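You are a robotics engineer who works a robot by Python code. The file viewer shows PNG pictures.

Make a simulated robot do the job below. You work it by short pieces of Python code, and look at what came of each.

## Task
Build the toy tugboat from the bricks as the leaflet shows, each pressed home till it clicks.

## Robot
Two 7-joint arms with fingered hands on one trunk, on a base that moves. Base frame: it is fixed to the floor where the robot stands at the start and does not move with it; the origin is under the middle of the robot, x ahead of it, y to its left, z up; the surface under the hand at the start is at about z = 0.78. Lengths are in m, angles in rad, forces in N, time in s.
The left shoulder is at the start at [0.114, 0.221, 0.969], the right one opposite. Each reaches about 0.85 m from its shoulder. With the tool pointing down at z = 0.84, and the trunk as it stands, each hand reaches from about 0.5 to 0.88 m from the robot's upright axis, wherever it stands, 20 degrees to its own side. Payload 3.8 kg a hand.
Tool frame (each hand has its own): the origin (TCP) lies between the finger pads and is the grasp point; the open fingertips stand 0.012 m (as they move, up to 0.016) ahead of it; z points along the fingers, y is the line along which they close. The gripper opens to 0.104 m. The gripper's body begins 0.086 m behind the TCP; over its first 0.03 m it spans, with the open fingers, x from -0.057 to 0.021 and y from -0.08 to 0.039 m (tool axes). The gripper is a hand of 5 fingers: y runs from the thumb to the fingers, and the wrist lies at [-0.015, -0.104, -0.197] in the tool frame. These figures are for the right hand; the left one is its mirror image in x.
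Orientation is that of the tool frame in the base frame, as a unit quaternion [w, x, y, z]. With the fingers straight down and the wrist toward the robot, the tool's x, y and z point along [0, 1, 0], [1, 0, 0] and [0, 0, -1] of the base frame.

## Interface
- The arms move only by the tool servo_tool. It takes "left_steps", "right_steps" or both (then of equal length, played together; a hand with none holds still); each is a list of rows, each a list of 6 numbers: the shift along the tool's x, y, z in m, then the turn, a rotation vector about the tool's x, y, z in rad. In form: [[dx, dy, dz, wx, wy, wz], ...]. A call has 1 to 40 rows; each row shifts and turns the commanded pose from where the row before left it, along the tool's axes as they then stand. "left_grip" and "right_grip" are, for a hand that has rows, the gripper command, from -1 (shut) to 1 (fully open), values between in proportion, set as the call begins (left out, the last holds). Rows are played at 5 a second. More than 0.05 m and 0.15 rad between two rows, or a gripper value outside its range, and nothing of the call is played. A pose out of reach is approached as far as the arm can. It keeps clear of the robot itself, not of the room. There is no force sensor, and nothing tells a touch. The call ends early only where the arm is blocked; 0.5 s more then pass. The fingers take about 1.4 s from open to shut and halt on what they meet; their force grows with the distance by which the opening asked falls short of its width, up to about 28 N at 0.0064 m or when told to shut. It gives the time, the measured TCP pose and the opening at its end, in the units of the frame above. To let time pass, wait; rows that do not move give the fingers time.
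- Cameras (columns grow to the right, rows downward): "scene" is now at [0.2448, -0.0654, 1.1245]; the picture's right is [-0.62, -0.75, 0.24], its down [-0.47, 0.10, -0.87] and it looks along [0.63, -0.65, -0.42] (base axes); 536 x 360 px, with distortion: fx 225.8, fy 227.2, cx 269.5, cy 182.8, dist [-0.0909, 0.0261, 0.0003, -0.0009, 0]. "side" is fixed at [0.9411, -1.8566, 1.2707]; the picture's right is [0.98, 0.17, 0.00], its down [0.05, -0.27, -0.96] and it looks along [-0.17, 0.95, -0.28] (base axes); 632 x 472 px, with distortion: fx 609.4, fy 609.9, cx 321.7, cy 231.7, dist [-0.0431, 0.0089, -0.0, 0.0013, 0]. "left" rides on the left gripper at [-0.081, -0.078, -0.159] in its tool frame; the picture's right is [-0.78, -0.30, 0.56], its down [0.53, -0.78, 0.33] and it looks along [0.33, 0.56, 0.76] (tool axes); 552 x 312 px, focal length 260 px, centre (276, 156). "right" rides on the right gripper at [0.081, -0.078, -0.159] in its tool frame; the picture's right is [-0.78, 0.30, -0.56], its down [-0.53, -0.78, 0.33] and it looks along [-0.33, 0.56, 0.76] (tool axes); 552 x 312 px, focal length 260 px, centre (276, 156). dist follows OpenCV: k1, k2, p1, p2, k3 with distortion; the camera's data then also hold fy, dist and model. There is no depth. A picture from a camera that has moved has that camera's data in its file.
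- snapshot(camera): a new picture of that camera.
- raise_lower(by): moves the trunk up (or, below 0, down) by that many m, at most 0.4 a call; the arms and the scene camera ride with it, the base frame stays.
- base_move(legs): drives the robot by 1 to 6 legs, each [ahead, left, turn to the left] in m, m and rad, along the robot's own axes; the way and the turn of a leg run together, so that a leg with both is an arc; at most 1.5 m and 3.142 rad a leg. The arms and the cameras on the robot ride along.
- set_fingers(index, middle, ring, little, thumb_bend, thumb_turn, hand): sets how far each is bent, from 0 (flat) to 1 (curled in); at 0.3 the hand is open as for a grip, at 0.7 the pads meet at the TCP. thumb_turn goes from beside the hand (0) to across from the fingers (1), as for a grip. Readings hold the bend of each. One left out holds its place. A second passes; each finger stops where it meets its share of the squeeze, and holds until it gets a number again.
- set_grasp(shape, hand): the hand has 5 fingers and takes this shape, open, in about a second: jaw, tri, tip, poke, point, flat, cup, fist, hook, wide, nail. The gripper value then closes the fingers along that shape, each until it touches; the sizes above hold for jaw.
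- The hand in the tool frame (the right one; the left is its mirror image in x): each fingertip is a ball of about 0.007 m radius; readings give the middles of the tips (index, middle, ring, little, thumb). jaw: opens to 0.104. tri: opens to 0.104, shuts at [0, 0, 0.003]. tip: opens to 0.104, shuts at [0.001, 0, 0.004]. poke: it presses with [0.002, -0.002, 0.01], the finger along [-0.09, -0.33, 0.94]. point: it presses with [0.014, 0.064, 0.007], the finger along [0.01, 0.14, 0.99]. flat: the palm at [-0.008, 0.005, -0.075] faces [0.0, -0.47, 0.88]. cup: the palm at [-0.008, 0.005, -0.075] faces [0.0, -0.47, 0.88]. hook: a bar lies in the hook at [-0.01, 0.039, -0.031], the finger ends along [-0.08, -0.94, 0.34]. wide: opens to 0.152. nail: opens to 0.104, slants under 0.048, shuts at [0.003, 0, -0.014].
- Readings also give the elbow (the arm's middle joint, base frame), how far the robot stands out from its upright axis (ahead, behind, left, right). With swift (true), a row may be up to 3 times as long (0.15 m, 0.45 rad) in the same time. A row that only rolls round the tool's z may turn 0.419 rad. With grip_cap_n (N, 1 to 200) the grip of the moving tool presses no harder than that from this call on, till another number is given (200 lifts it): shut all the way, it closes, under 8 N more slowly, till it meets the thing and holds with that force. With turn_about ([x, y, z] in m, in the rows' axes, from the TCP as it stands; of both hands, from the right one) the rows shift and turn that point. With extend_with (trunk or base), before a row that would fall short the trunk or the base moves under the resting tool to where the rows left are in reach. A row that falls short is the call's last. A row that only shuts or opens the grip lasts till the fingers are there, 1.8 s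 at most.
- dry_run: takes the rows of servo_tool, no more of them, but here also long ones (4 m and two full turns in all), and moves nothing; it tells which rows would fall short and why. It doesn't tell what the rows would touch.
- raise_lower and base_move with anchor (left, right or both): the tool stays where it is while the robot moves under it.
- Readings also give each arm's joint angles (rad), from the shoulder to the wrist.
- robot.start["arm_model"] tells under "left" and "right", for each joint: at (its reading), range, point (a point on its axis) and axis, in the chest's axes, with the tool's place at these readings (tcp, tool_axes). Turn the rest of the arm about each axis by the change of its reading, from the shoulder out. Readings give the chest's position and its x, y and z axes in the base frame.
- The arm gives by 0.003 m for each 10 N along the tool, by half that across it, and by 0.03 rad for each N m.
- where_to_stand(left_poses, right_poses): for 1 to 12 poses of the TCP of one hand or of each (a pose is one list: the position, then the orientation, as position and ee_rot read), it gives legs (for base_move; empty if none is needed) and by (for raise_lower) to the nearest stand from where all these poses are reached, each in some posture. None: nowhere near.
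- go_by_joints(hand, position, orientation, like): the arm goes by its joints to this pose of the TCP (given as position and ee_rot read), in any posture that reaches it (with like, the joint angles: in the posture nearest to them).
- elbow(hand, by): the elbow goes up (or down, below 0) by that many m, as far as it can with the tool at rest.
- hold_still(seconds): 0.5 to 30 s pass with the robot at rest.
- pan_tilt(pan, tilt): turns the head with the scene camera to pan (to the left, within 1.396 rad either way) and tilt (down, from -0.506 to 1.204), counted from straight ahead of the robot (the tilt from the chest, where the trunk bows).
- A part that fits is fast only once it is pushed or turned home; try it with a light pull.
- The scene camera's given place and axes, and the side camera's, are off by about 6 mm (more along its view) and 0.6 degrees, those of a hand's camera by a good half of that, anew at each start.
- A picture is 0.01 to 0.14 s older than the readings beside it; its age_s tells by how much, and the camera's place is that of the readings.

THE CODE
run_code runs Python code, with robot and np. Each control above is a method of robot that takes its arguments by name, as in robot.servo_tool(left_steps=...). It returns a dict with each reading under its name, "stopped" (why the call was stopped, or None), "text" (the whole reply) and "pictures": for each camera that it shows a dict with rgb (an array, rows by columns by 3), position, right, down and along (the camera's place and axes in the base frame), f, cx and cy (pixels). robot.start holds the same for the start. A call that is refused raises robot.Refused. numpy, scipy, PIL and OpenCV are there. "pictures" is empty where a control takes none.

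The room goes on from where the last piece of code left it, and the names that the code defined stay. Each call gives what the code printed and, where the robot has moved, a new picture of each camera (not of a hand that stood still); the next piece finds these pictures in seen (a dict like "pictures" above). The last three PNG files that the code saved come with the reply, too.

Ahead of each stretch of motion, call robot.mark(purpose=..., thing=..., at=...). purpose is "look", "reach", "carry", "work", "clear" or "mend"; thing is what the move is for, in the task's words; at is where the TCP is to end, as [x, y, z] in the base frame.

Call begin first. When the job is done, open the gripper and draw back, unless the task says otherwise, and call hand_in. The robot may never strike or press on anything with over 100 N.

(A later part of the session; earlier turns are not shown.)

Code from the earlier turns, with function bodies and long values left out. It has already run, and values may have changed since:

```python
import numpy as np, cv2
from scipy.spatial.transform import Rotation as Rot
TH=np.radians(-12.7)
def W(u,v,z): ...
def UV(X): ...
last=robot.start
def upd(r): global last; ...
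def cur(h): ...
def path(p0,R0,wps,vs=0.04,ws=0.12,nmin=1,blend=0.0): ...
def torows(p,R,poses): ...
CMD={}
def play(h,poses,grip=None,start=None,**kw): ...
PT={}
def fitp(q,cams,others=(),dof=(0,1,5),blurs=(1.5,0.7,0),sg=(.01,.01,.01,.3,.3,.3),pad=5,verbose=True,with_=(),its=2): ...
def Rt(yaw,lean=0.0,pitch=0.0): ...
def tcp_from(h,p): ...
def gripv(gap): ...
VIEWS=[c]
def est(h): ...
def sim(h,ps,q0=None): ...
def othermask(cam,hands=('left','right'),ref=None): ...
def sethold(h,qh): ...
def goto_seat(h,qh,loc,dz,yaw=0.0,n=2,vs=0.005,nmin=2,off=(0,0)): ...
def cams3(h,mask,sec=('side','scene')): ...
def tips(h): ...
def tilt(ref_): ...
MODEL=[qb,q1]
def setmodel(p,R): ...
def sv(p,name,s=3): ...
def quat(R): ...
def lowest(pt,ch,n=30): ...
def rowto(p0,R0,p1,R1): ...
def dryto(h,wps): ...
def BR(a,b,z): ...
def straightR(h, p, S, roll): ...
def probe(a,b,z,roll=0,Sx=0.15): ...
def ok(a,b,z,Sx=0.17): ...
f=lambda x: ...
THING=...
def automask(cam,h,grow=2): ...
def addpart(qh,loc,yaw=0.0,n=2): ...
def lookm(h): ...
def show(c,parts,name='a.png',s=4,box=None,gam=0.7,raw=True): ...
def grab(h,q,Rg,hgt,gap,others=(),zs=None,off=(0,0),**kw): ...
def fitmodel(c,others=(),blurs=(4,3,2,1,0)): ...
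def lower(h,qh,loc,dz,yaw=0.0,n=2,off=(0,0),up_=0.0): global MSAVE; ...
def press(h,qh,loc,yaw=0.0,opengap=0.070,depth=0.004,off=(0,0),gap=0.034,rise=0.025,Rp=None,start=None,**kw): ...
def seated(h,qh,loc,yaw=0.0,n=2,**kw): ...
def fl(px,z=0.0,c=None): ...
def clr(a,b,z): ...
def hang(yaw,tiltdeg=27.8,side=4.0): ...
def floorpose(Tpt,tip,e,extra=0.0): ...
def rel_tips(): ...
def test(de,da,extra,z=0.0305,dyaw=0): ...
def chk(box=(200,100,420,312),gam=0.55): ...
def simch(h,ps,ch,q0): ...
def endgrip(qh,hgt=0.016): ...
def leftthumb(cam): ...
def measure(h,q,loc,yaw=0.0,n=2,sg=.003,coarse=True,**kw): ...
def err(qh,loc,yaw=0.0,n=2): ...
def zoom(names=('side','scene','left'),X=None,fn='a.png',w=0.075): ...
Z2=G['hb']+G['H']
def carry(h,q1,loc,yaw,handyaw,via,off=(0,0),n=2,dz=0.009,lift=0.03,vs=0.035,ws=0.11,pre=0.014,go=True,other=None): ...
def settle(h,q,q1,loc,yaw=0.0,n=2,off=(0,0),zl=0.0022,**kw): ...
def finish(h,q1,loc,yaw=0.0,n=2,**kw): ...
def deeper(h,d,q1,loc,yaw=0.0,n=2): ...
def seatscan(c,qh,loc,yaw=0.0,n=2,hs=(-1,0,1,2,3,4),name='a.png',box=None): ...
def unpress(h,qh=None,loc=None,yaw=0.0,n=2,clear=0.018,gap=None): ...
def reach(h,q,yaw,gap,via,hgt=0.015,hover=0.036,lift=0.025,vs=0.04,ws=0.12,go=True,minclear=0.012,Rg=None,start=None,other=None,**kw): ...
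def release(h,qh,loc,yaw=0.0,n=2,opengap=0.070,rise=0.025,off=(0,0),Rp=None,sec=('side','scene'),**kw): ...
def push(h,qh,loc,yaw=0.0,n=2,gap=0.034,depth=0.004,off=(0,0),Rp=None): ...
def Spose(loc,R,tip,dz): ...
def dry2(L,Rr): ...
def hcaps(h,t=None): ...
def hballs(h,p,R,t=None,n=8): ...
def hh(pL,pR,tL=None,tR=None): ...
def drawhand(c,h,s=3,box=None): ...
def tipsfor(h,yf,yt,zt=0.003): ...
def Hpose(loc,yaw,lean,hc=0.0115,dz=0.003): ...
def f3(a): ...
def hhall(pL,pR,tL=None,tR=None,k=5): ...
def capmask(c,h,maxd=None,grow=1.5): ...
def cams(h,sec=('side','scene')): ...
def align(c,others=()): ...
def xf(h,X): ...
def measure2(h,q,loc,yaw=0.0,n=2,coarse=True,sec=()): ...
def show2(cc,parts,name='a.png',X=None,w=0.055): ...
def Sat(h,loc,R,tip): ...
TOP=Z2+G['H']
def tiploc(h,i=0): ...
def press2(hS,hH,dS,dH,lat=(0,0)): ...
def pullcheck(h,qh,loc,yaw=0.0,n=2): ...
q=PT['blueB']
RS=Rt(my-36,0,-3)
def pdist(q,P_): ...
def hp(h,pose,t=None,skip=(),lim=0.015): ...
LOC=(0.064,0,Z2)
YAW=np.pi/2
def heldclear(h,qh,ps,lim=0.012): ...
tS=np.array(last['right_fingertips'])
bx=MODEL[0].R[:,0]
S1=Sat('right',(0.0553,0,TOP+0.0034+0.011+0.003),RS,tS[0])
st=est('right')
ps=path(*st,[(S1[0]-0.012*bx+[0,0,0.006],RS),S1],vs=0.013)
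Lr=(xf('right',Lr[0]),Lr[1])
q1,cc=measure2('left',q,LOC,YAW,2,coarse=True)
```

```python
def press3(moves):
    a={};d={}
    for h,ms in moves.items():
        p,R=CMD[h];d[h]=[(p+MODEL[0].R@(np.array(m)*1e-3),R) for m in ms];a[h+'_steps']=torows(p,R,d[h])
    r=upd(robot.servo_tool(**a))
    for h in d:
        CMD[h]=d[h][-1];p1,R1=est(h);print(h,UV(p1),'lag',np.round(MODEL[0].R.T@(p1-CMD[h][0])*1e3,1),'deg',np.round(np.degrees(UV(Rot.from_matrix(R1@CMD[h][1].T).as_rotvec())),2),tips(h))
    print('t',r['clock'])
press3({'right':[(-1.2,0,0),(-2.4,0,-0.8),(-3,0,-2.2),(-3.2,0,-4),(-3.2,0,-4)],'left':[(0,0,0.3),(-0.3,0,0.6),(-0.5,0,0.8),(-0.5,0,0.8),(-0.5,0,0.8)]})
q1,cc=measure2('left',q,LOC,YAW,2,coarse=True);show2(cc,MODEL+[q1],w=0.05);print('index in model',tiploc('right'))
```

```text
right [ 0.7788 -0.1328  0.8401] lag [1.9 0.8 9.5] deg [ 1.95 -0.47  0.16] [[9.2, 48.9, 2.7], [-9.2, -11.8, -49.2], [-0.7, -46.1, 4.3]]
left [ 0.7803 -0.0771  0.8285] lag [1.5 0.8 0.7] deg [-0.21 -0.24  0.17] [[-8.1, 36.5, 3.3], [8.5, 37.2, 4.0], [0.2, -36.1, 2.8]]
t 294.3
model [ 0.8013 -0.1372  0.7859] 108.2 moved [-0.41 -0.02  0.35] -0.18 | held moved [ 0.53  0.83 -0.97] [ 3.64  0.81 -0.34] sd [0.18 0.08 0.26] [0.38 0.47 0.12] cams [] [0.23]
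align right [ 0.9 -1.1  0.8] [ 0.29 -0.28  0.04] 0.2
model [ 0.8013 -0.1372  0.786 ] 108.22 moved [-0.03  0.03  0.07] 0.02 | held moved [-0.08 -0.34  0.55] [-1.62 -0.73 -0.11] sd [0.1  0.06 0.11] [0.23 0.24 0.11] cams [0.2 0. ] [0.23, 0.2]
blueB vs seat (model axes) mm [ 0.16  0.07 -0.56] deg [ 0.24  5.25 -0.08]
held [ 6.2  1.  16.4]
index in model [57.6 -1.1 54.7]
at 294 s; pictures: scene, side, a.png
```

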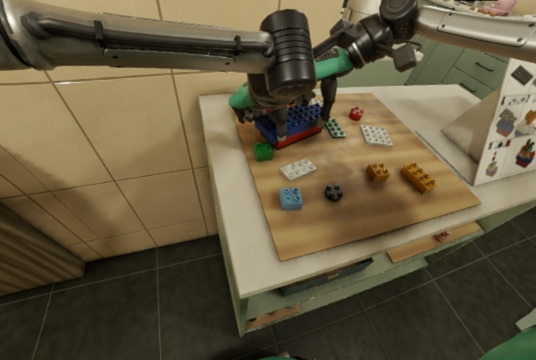

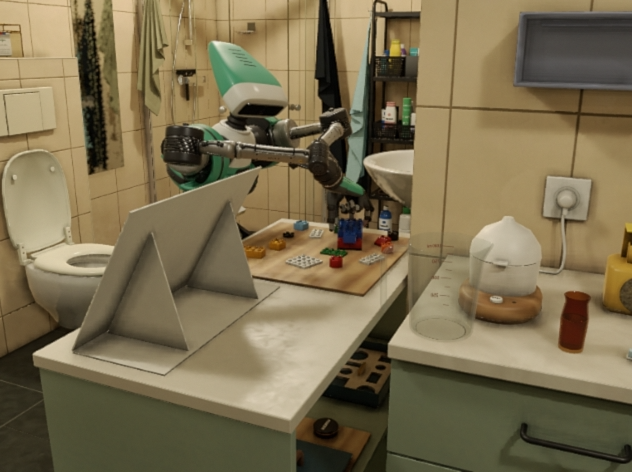

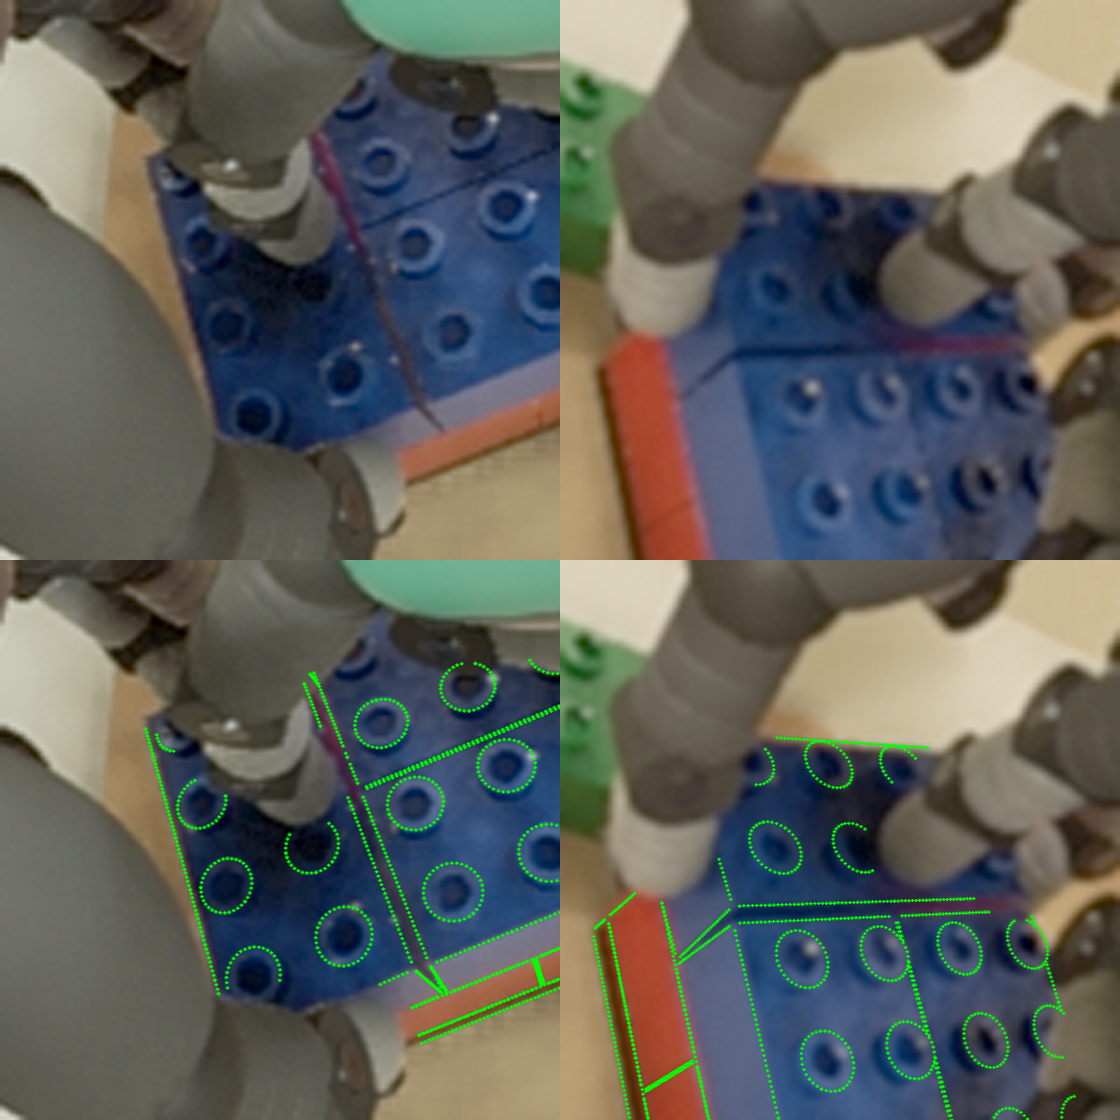

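```python
piv=MODEL[0].p+MODEL[0].R@np.array([0.064,0,Z2]);pL,RL=CMD['left'];pR,RR=CMD['right'];dl=[];dr=[]
for f in (0.3,0.65,1,1,1):
    Rd=Rot.from_rotvec(MODEL[0].R[:,1]*np.radians(-5.5*f)).as_matrix();dl.append((piv+Rd@(pL-piv)+f*0.001*bx,Rd@RL));dr.append((pR+MODEL[0].R@np.array([-0.0035,0,-0.002])*f,RR))
print(hhall(dl[-1],(dr[-1][0]+[0,0,0.008],RR)))
r=upd(robot.servo_tool(left_steps=torows(pL,RL,dl),right_steps=torows(pR,RR,dr)));CMD['left']=dl[-1];CMD['right']=dr[-1]
for h in ('right','left'): print(h,'lag',np.round(MODEL[0].R.T@(est(h)[0]-CMD[h][0])*1e3,1),tips(h))
q1,cc=measure2('left',q,LOC,YAW,2,coarse=True);show2(cc,MODEL+[q1],w=0.05);print('index in model',tiploc('right'))
```

```text
([(12.0, 3, 2), (12.5, 19, 2), (12.9, 19, 3), (14.8, 3, 3), (15.8, 2, 2)], [(23.1, 21, 21), (26.8, 21, 22)])
right lag [ 2.2  1.1 12.1] [[9.8, 50.0, 3.2], [-9.2, -11.8, -49.2], [-0.7, -46.1, 4.3]]
left lag [2.4 1.9 0.8] [[-8.6, 37.9, 3.6], [8.5, 37.2, 4.0], [0.2, -36.1, 2.8]]
model [ 0.8002 -0.1362  0.7858] 108.3 moved [-0.12  0.03 -0.26] 0.03 | held moved [ 0.26 -0.99  1.71] [-0.68 -1.17 -0.49] sd [0.11 0.14 0.31] [0.39 0.33 0.14] cams [] [0.28]
align right [ 1.9 -1.9  2.4] [ 0.34 -0.07  0.04] 0.25
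model [ 0.8001 -0.1362  0.7859] 108.3 moved [-0.04  0.01  0.14] -0.0 | held moved [ 0.23  0.49 -1.24] [-0.32  0.18 -0.02] sd [0.09 0.08 0.14] [0.26 0.24 0.12] cams [0.4 0.1] [0.28, 0.24]
blueB vs seat (model axes) mm [ 0.12 -0.12 -0.06] deg [-0.24  0.92 -0.39]
held [ 5.3  1.4 16.1]
index in model [55.6 -1.1 53.7]
at 296 s; pictures: scene, right, left, side, a.png
```

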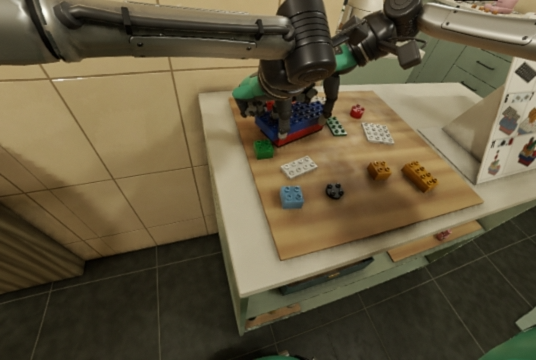

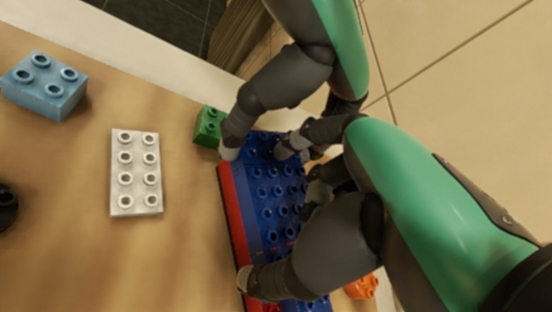

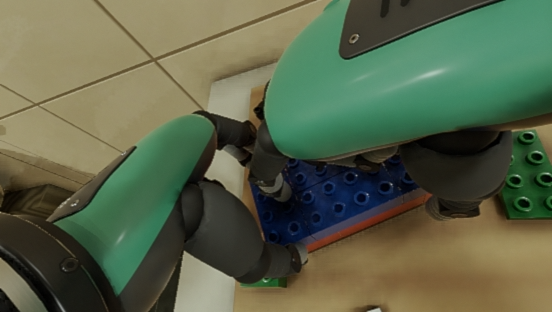

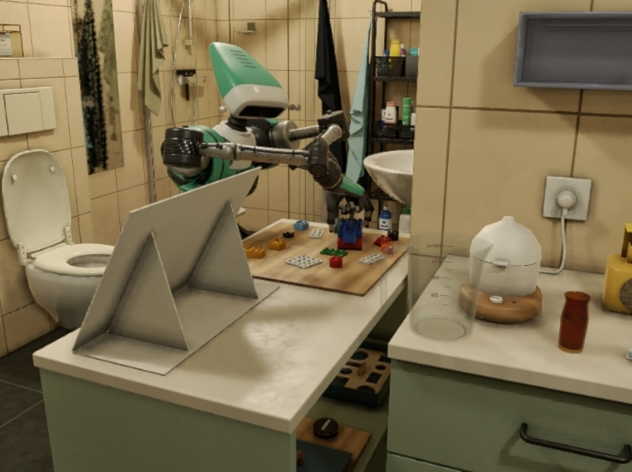

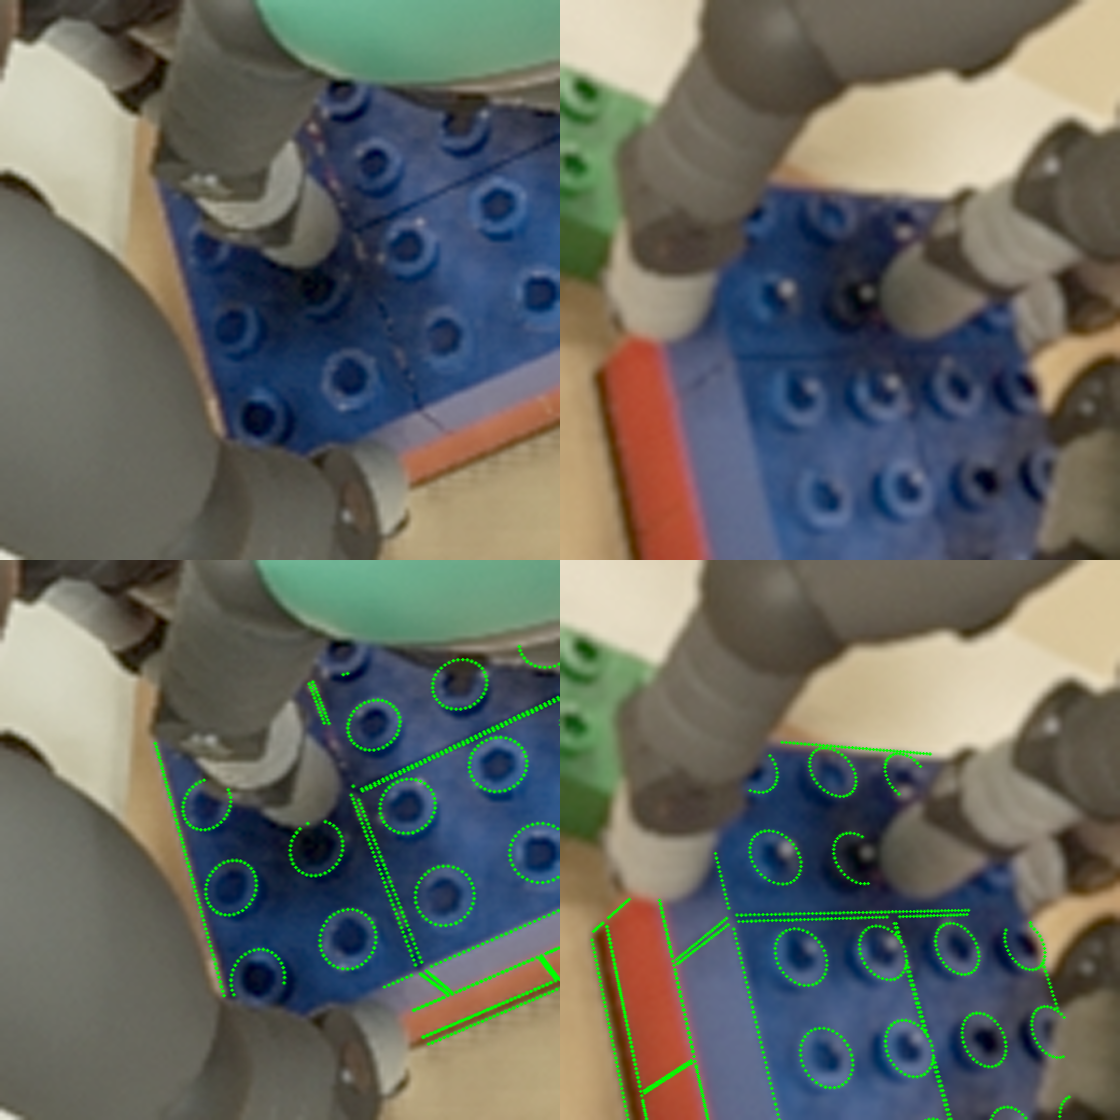

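```python
st=CMD['right'];bx=MODEL[0].R[:,0]
pa=st[0]+[0,0,0.016]+0.003*bx
ps=[(st[0]+[0,0,0.007]+0.0018*bx,RS),(pa,RS)]+path(pa,RS,[(pa+[0,0,0.013]-0.008*bx,RS),(pa+[0,0,0.027]-0.05*bx,RS)],vs=0.02)
robot.mark(purpose='clear',thing=THING['blueB'],at=[float(x) for x in ps[-1][0]])
play('right',ps,start=st)
q1,cc=measure2('left',q,LOC,YAW,2,coarse=True);show2(cc,MODEL+[q1],'b.png',w=0.05)
d,a=err(q1,LOC,YAW,2)
if abs(d[2])<0.9 and abs(a[1])<2:
    st=CMD['left'];robot.mark(purpose='work',thing=THING['blueB'],at=[float(x) for x in st[0]+[0,0,0.005]])
    play('left',[(st[0]+[0,0,z],st[1]) for z in (0.002,0.004,0.005)],start=st)
    pullcheck('left',q1,LOC,YAW,2)
```

```text
right at [ 0.7972 -0.1815  0.8727] err mm [1.1 0.9 1.1] deg [0.32 0.2  0.29] gap 0.0783 t 297.4
model [ 0.8012 -0.1376  0.7861] 108.31 moved [-0.16  0.    0.16] 0.04 | held moved [-1.26 -0.3   0.56] [0.66 0.29 0.49] sd [0.1  0.09 0.17] [0.21 0.17 0.08] cams [] [0.34]
align right [ 0.7 -1.4  2.9] [ 0.3  -0.25  0.01] 0.24
model [ 0.8012 -0.1376  0.7861] 108.32 moved [-0.01 -0.    0.02] 0.0 | held moved [-0.14 -0.08  0.23] [-0.01  0.27  0.03] sd [0.06 0.06 0.09] [0.15 0.13 0.07] cams [ 0. -0.] [0.34, 0.24]
blueB vs seat (model axes) mm [ 0.12  0.16 -0.2 ] deg [ 0.19  0.02 -0.1 ]
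held [ 5.3 -0.1 15.3]
left at [ 0.7828 -0.0779  0.8348] err mm [1.1 0.9 2.3] deg [-0.03 -0.16 -0.01] gap 0.0584 t 298.6
base uv [ 0.8021 -0.1363  0.7898] yaw 108.36 | moved mm [0.88 1.24 3.72] deg [1.91 0.26 0.03] | sd [0.02 0.01 0.02 0.02 0.03 0.01] cost [0.34, 0.38]
at 299 s; pictures: scene, right, left, side, b.png, a.png
```

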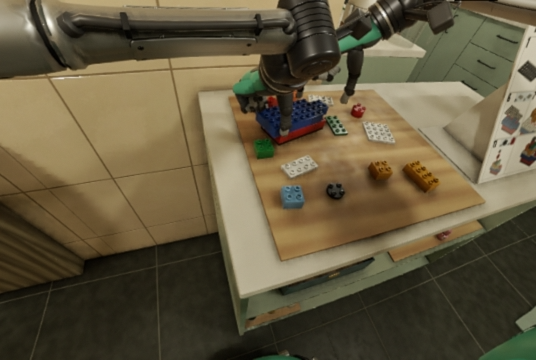

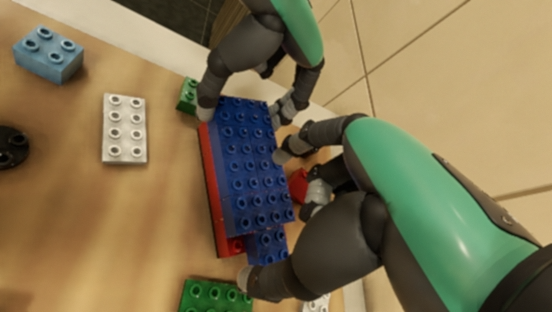

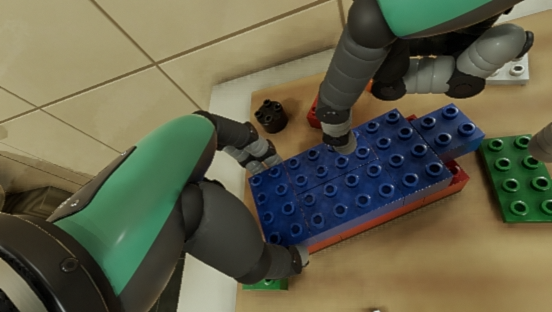

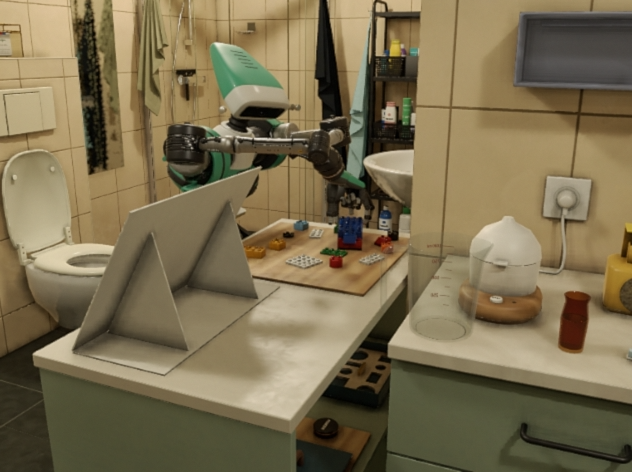

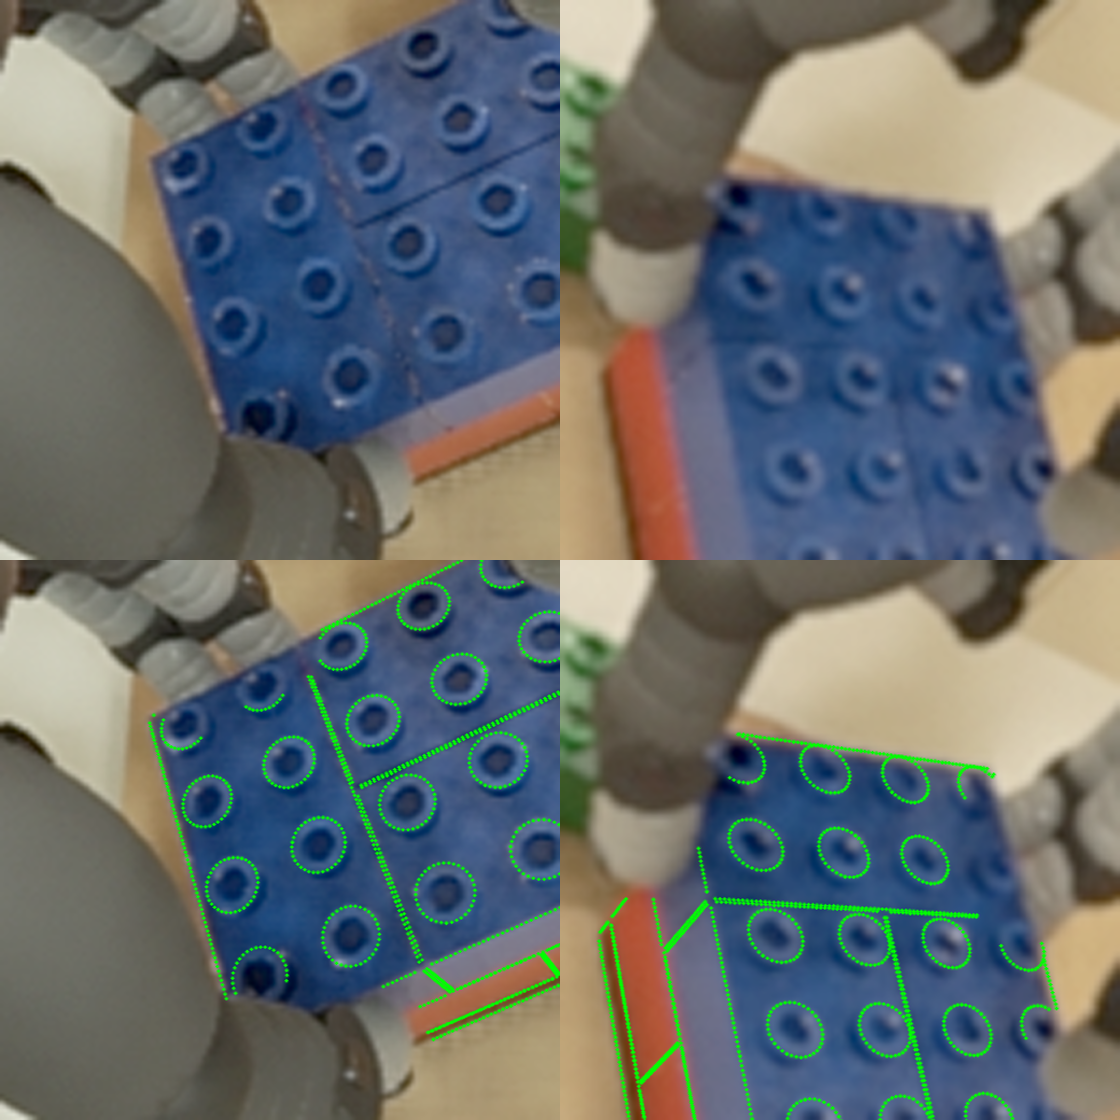

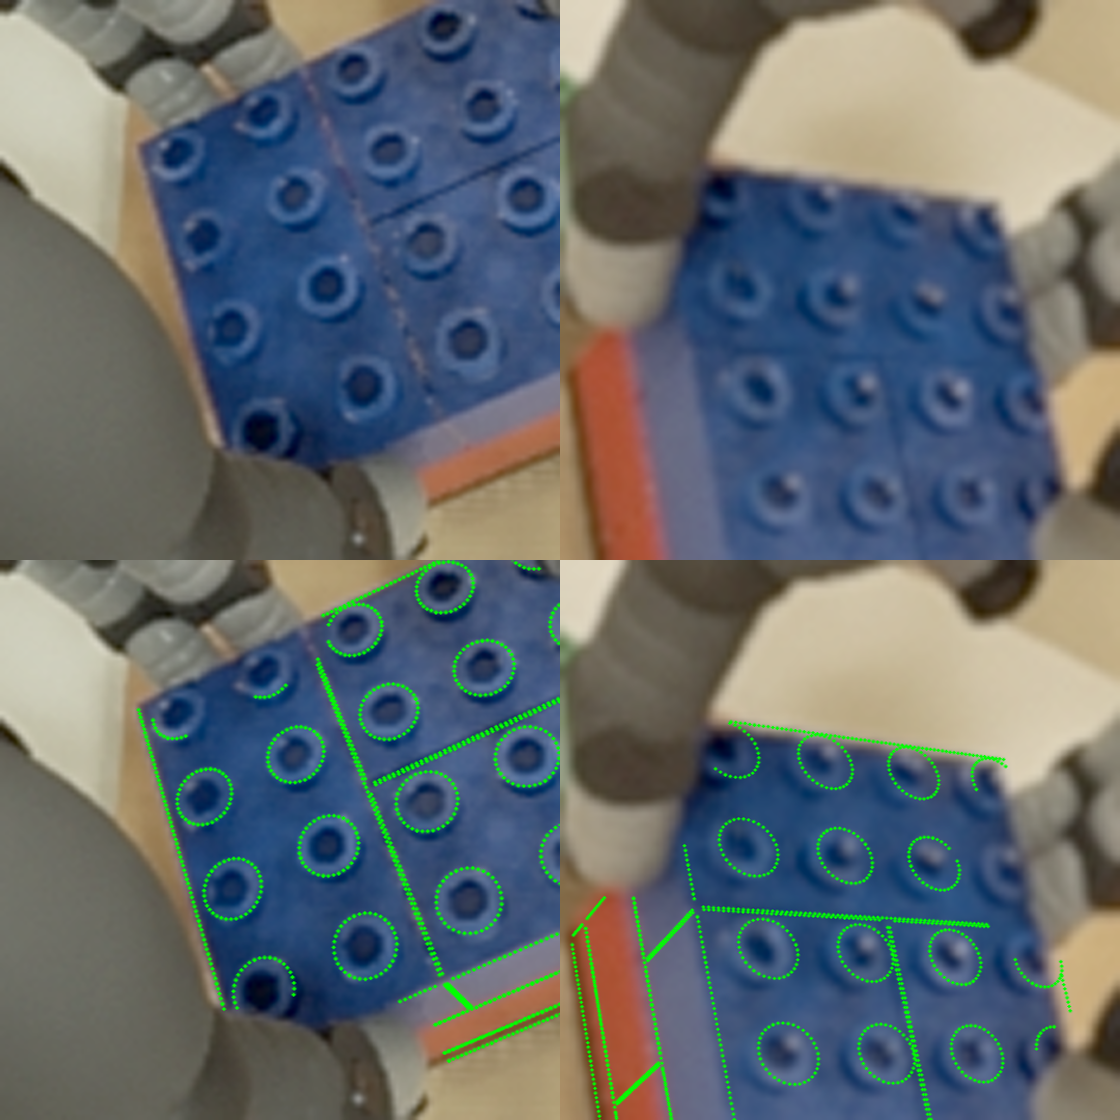

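```python
st=CMD['left'];robot.mark(purpose='clear',thing=THING['blueB'],at=[float(x) for x in st[0]+[0,0,0.03]])
play('left',[(st[0]-[0,0,z],st[1]) for z in (0.003,0.0052,0.0055)],start=st)
st=CMD['left'];play('left',[st,(st[0]+[0,0,0.002],st[1]),(st[0]+[0,0,0.016],st[1]),(st[0]+[0,0,0.032],st[1])],gripv(0.076),start=st)
addpart(q1,LOC,YAW,2);cc=cams('left',sec=('right',));fitmodel(cc[0]);cc[1]=align(cc[1]);show2(cc,MODEL,w=0.06)
seen_=set()
for i,v in enumerate(VIEWS):
    if v['h'] in('left','right') and v.get('tips') is not None and v['clock']<110 and (v['h'],v['clock']) not in seen_:
        seen_.add((v['h'],v['clock']));p,R=tcp_from(v['h'],v['nom'])
        if p[2]<0.815: print(i,v['h'],v['clock'],UV(p),np.round(np.degrees(np.arctan2(R[1,1],R[0,1])-TH)),np.round(UV(R[:,2]),2),np.round(v['tips'][[0,1,4]]*1e3,1).tolist())
```

```text
left at [ 0.7829 -0.0763  0.8283] err mm [1.2 2.5 1.3] deg [ 0.11 -0.08  0.31] gap 0.0577 t 299.7
left at [ 0.782  -0.0778  0.8598] err mm [0.3 1.1 0.8] deg [ 0.12 -0.1   0.15] gap 0.0776 t 301.8
base uv [ 0.8011 -0.1383  0.787 ] yaw 108.49 | moved mm [-0.07 -0.69  0.  ] deg [0.   0.   0.17] | sd [0.01 0.01 0.01] cost [0.36]
align right [ 0.8 -1.   1.7] [ 0.28 -0.11  0.22] 0.29
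1 left 12.7 [ 0.7786 -0.1468  0.8042] 48.0 [ 0.    0.01 -1.  ] [[-8.6, 43.8, 3.5], [8.5, 43.4, 4.6], [0.2, -44.8, 2.5]]
2 left 13.7 [ 0.7768 -0.1478  0.8059] 48.0 [ 0.01  0.01 -1.  ] [[-9.1, 32.5, 4.6], [7.6, 33.0, 3.2], [0.8, -38.3, 3.1]]
8 right 24.7 [ 0.8992 -0.5846  0.7907] -7.0 [-0.07 -0.64 -0.76] [[0.0, 47.9, 4.2], [-9.0, -4.5, -46.8], [1.0, -49.0, 3.0]]
9 right 26.3 [ 0.9009 -0.5835  0.7935] -6.0 [-0.07 -0.64 -0.76] [[-0.1, 30.3, 3.5], [-8.7, -4.3, -53.1], [-1.3, -34.8, 3.2]]
10 right 27.2 [ 0.8973 -0.5842  0.7978] -7.0 [-0.07 -0.64 -0.76] [[1.7, 16.7, 2.8], [-9.5, -1.7, -57.7], [0.0, -21.2, 2.3]]
13 right 29.4 [ 0.9027 -0.5147  0.797 ] -12.0 [-0.13 -0.63 -0.76] [[0.1, 15.8, 2.5], [-8.9, -3.1, -54.2], [-0.8, -18.0, 1.9]]
15 right 32.2 [ 0.885  -0.5449  0.7903] -9.0 [-0.08 -0.54 -0.84] [[-1.1, 38.1, 3.7], [-9.6, -4.1, -49.4], [-1.0, -38.3, 3.0]]
17 right 33.4 [ 0.8853 -0.5451  0.7904] -8.0 [-0.08 -0.54 -0.84] [[-1.6, 35.7, 4.7], [-9.0, -2.9, -56.9], [-1.2, -36.6, 2.4]]
19 right 34.6 [ 0.8863 -0.5455  0.7985] -9.0 [-0.09 -0.54 -0.84] [[0.7, 22.1, 2.3], [-9.0, -2.9, -56.9], [-0.4, -23.1, 1.7]]
21 right 37.4 [ 0.8652 -0.5323  0.799 ] -63.0 [-0.2  -0.09 -0.97] [[0.2, 23.3, 4.2], [-7.4, -4.1, -47.5], [-0.7, -23.7, 4.9]]
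23 right 42.7 [ 0.8641 -0.5312  0.7954] -84.0 [ 0.17  0.03 -0.98] [[1.1, 37.8, 3.6], [-9.1, -3.5, -49.4], [-0.3, -38.3, 3.1]]
26 right 51.2 [ 0.9253 -0.3375  0.804 ] 1.0 [-0.  0. -1.] [[8.9, 27.6, 3.4], [-9.1, 28.7, 3.8], [0.3, -28.2, 3.2]]
27 right 52.6 [ 0.9248 -0.3361  0.8079] 1.0 [ 0.01  0.01 -1.  ] [[8.6, 16.0, 4.9], [-8.6, 16.4, 4.7], [-0.1, -23.4, 4.1]]
31 right 56.5 [ 0.8606 -0.5157  0.8122] -50.0 [ 0.01 -0.03 -1.  ] [[9.2, 14.4, 4.3], [-12.8, 13.9, 4.6], [1.4, -20.4, 2.6]]
35 right 57.8 [ 0.8591 -0.5181  0.8137] -50.0 [ 0.01 -0.03 -1.  ] [[10.1, 14.1, 4.9], [-8.5, 14.9, 4.9], [-0.7, -19.8, 4.4]]
38 right 59.8 [ 0.8591 -0.5181  0.8137] -50.0 [ 0.01 -0.03 -1.  ] [[8.7, 20.7, 3.7], [-8.9, 21.1, 4.5], [0.3, -21.4, 2.7]]
41 right 60.9 [ 0.8581 -0.5157  0.811 ] -52.0 [ 0.01 -0.03 -1.  ] [[8.7, 20.7, 3.7], [-8.9, 21.1, 4.5], [-0.4, -23.0, 3.3]]
44 right 62.0 [ 0.858  -0.5153  0.8035] -52.0 [ 0.01 -0.03 -1.  ] [[8.7, 20.7, 3.7], [-8.9, 21.1, 4.5], [-0.4, -23.0, 3.3]]
47 right 65.2 [ 0.8582 -0.5154  0.8021] -52.0 [ 0.02 -0.03 -1.  ] [[8.0, 20.1, 3.9], [-9.1, 20.2, 3.9], [-0.2, -19.6, 3.4]]
60 right 78.5 [ 0.8574 -0.5137  0.8019] -55.0 [-0.   -0.01 -1.  ] [[9.6, 20.8, 3.7], [-8.4, 20.9, 2.9], [0.4, -19.4, 2.9]]
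61 right 79.4 [ 0.8576 -0.514   0.8123] -55.0 [ 0.   -0.01 -1.  ] [[9.6, 20.8, 3.7], [-8.4, 20.9, 2.9], [-0.3, -18.7, 2.5]]
67 right 92.0 [ 0.8155 -0.0649  0.8035] -34.0 [ 0.  0. -1.] [[8.0, 44.8, 3.8], [-8.5, 44.3, 4.1], [0.2, -45.8, 3.4]]
68 right 94.0 [ 0.8177 -0.0652  0.8064] -34.0 [ 0.01  0.   -1.  ] [[9.0, 33.1, 4.0], [-8.4, 32.7, 3.8], [0.2, -37.2, 3.1]]
81 right 108.1 [ 0.877  -0.4258  0.8017] -31.0 [-0.  0. -1.] [[8.9, 46.4, 3.9], [-8.6, 45.7, 4.0], [-0.2, -47.6, 2.8]]
82 right 109.0 [ 0.8761 -0.4267  0.8047] -31.0 [ 0.  0. -1.] [[7.5, 38.6, 3.2], [-9.2, 36.8, 4.2], [-0.1, -36.0, 3.1]]
at 302 s; pictures: scene, left, side, a.png
```

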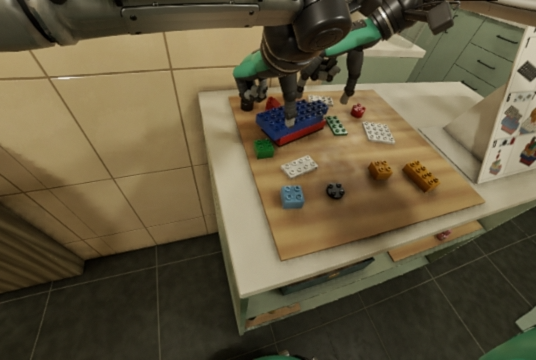

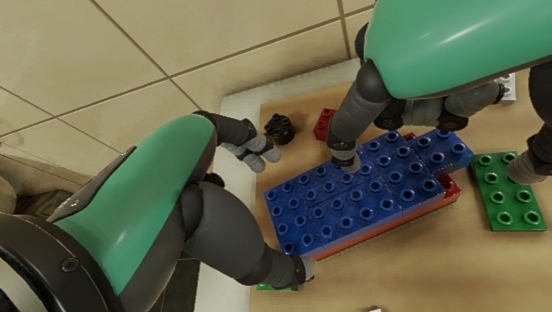

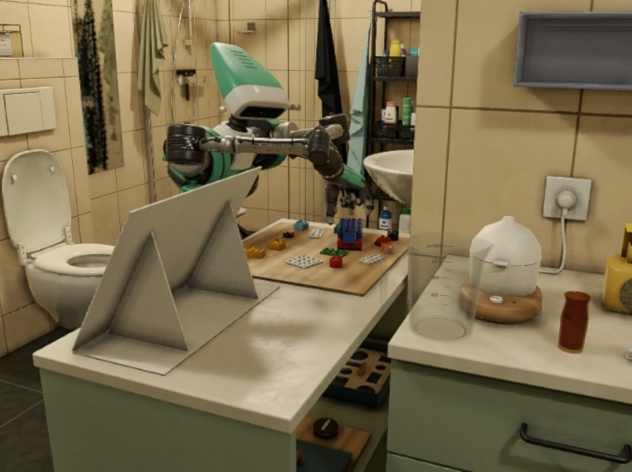

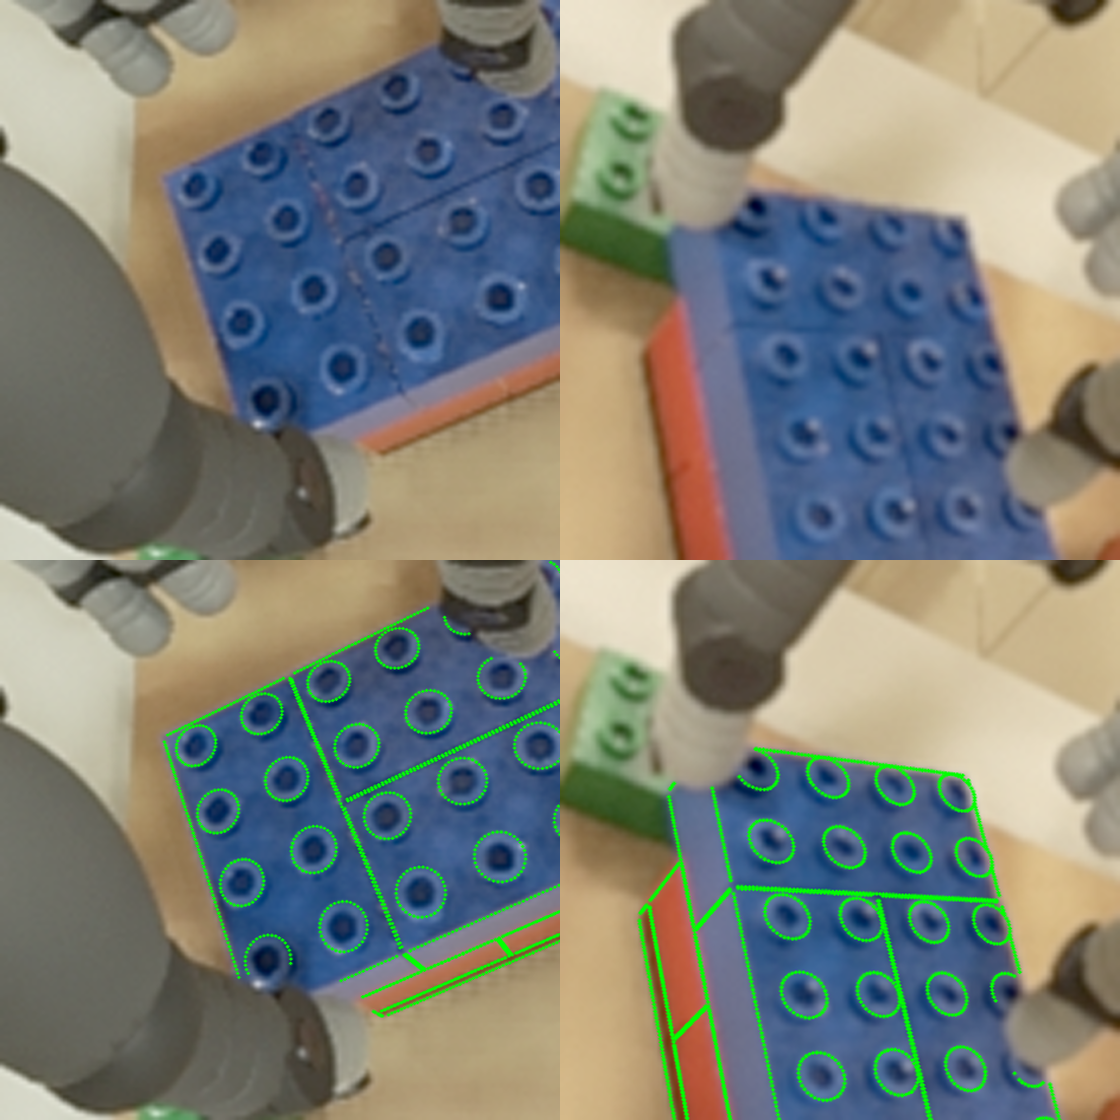

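```python
my=np.degrees(MODEL[0].yaw-TH)
for nm in ('whiteA','whiteB','white4','gplate'):
    a=PT[nm];print(nm,UV(a.p),np.degrees(a.yaw-TH),a.nx,a.ny,a.h)
q=PT['whiteA']
cL=cams('left',sec=('right',))
for c_ in (cL[0],cL[1]):
    qq=q.copy();fitp(qq,c_,blurs=(2,1,0))
for h,yw,g in (('left',-75,0.046),('left',15,0.03),('right',-75,0.046),('right',105,0.046),('right',15,0.03)):
    pk=(q.p+[0,0,0.011],Rt(yw));s_,qq=sim(h,path(*cur(h),[(pk[0]+[0,0,0.05],pk[1]),pk]))
    print(h,yw,hp(h,pk,tipsfor(h,g,-g),skip=('whiteA',)),s_[-1].round(3),qq.round(2))
```

```text
whiteA [ 0.6913 -0.1071  0.787 ] 104.5701099930071 4 2 0.0064
whiteB [ 0.9006 -0.2521  0.787 ] 70.83580397745983 4 2 0.0064
white4 [ 0.7566 -0.3363  0.787 ] -19.361696529071327 4 4 0.0064
gplate [ 0.7961 -0.2417  0.787 ] -4.67185653772166 4 2 0.0064
whiteA uv [ 0.6914 -0.1086  0.787 ] yaw 104.68 | moved mm [ 0.13 -1.5   0.  ] deg [0.   0.   0.11] | sd [0.01 0.01 0.03] cost [0.64]
left -75 [('blueB', 7.5, 14), ('blueC', 6.9, 14)] [0.    0.341 0.305 0.606 0.318 0.978] [ 1.96  0.12 -1.52  1.55  1.49 -0.98  0.15]
left 15 [('blueB', 2.8, 6), ('blueC', 4.6, 2), ('green2', 11.4, 5), ('redB', 10.5, 1)] [0.    0.252 0.253 0.581 0.208 1.023] [ 2.13 -0.26 -1.66  1.39  1.17 -1.69  1.9 ]
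right -75 [] [ 0.     0.244  0.292  0.508 -0.276  1.128] [-0.47  2.54  0.87  2.1   1.63 -1.65  2.55]
right 105 [('blueB', 4.8, 14)] [ 0.     0.171  0.282  0.453 -0.372  1.043] [-0.65  2.08  0.97  1.8   2.44 -1.22 -1.37]
right 15 [('blueB', 2.9, 2), ('blueC', 4.5, 6), ('green2', 11.8, 1), ('redB', 10.5, 5)] [ 0.     0.234  0.305  0.387 -0.397  1.057] [-0.18  1.92  0.59  2.38  1.26 -0.91  0.93]
at 302 s; pictures: none, as the robot has not moved
```

```python
yb=np.degrees(q.yaw-TH)-180;Rg=Rt(yb,0,-0.8)
via=[(W(0.735,-0.088,0.868),Rt(-25,-6))]
pg=q.p+[0,0,0.011];lp=path(*est('left'),via+[(pg+[0,0,0.048],Rg),(pg+[0,0,0.036],Rg)],ws=0.135)
print([float(hh(p_,est('right'))[0]) for p_ in lp],[hp('left',p_,lim=0.008) for p_ in lp])
c=reach('left',q,yb,None,via,hgt=0.011,Rg=Rg,lift=0,ws=0.135)
```

```text
[44.5, 37.0, 27.3, 17.2, 8.0, 3.3, 6.5, 11.7, 20.2, 32.7, 38.4, 35.4, 33.6, 33.5, 34.4] [[], [], [], [], [], [], [], [], [], [], [], [], [], [], []]
rows 15 ikerr 0.0002 clear [0.313 0.303] elbow [0.606 0.321 0.971] minz 0.971 [ 1.93  0.13 -1.5   1.56  1.47 -0.99  0.14]
left [ 0.6923 -0.1048  0.8337] t 305.2 elbow [0.6039 0.3224 0.985 ] tri [0.41, 0.41, 0.95, 0.96, 0.4, 0.99]
whiteA uv [ 0.6909 -0.1071  0.787 ] yaw 104.66 | moved mm [-0.36  0.04  0.  ] deg [0.   0.   0.09] | sd [0.01 0.02 0.04] cost [0.74]
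at 305 s; pictures: scene, left, side, a.png
```

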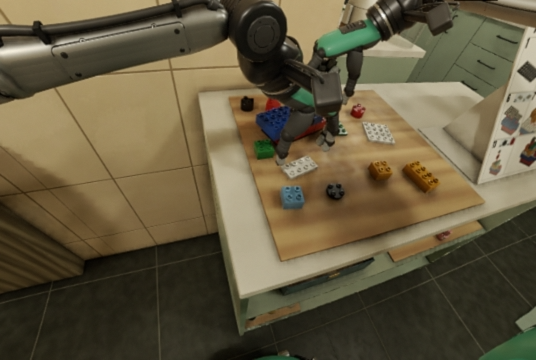

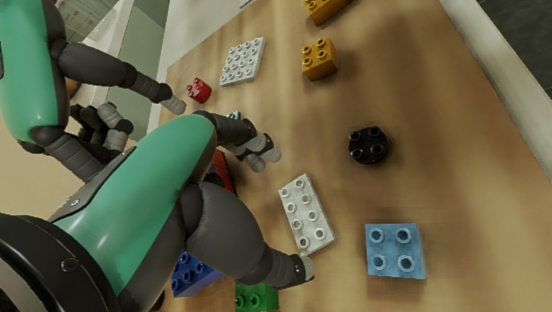

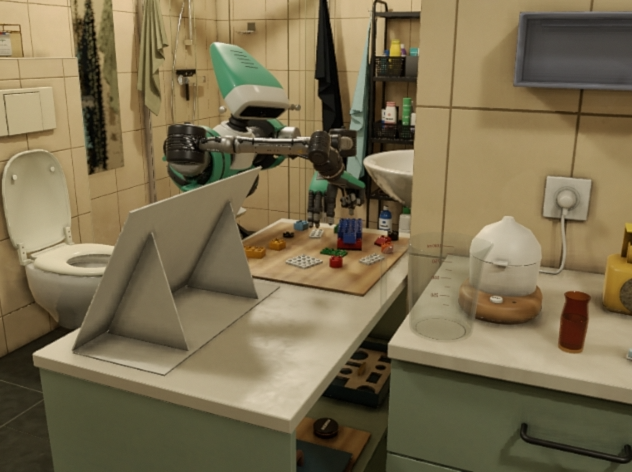

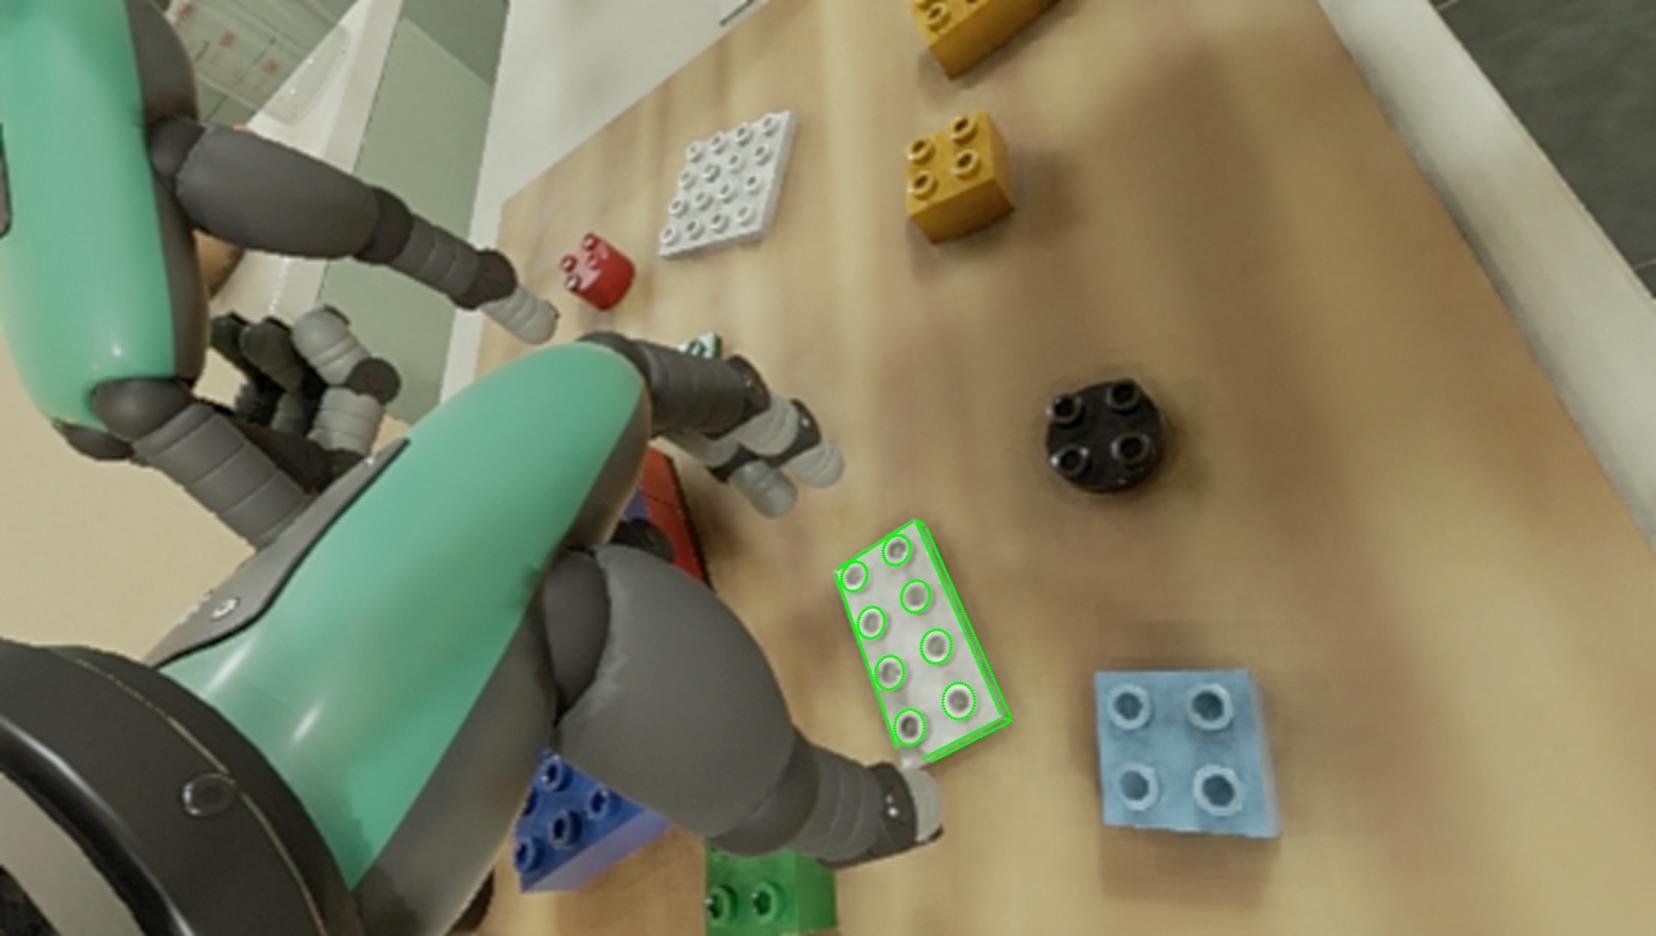

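```python
def gate(h,ps,ops=None,lim=8.0,skip=(),plim=0.001):
    oh='left' if h=='right' else 'right';ops=[est(oh)] if ops is None else ops;n=max(len(ps),len(ops));ds=[]
    for i in range(n):
        a,b=ps[min(i,len(ps)-1)],ops[min(i,len(ops)-1)];ds.append(float((hh(a,b) if h=='left' else hh(b,a))[0]))
    hits=[(i,x) for i,p_ in enumerate(ps) for x in hp(h,p_,skip=skip,lim=plim)]+([(i,x) for i,p_ in enumerate(ops) for x in hp(oh,p_,skip=skip,lim=plim)] if len(ops)>1 else [])
    print('hands min',min(ds),'hits',hits)
    if min(ds)<lim or hits: raise RuntimeError('NOT MOVED')
st=est('left');pg=q.p+[0,0,0.009]
ps=path(*st,[(np.r_[pg[:2],pg[2]+0.45*(st[0][2]-pg[2])],Rg),(pg+[0,0,0.002],Rg)],vs=0.012,nmin=4)+[(pg,Rg)]
gate('left',ps,skip=('whiteA',));play('left',ps,start=st)
c=lookm('left');qq=q.copy();fitp(qq,c,blurs=(1,0),dof=(0,1,2,5),sg=(.01,.01,.002,.3,.3,.3));p,R=est('left');print('in tool',np.round(R.T@(qq.p-p)*1e3,1),tips('left'))
show(c,[qq]);zoom(names=('side','scene','right'),X=q.p,fn='b.png',w=0.06)
```

```text
hands min 36.0 hits []
left at [ 0.6927 -0.1075  0.7992] err mm [ 1.8 -0.5  3.2] deg [ 0.13 -0.07 -0.15] gap 0.0775 t 306.8
whiteA uv [ 0.6915 -0.1086  0.7869] yaw 104.62 | moved mm [ 0.57 -1.48 -0.11] deg [ 0.    0.   -0.04] | sd [0.05 0.04 0.09 0.04] cost [0.79]
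in tool [-0.  -0.6 12.3] [[-8.3, 44.5, 3.9], [8.0, 44.8, 3.9], [-0.4, -46.6, 2.9]]
at 307 s; pictures: scene, left, side, a.png, b.png
```

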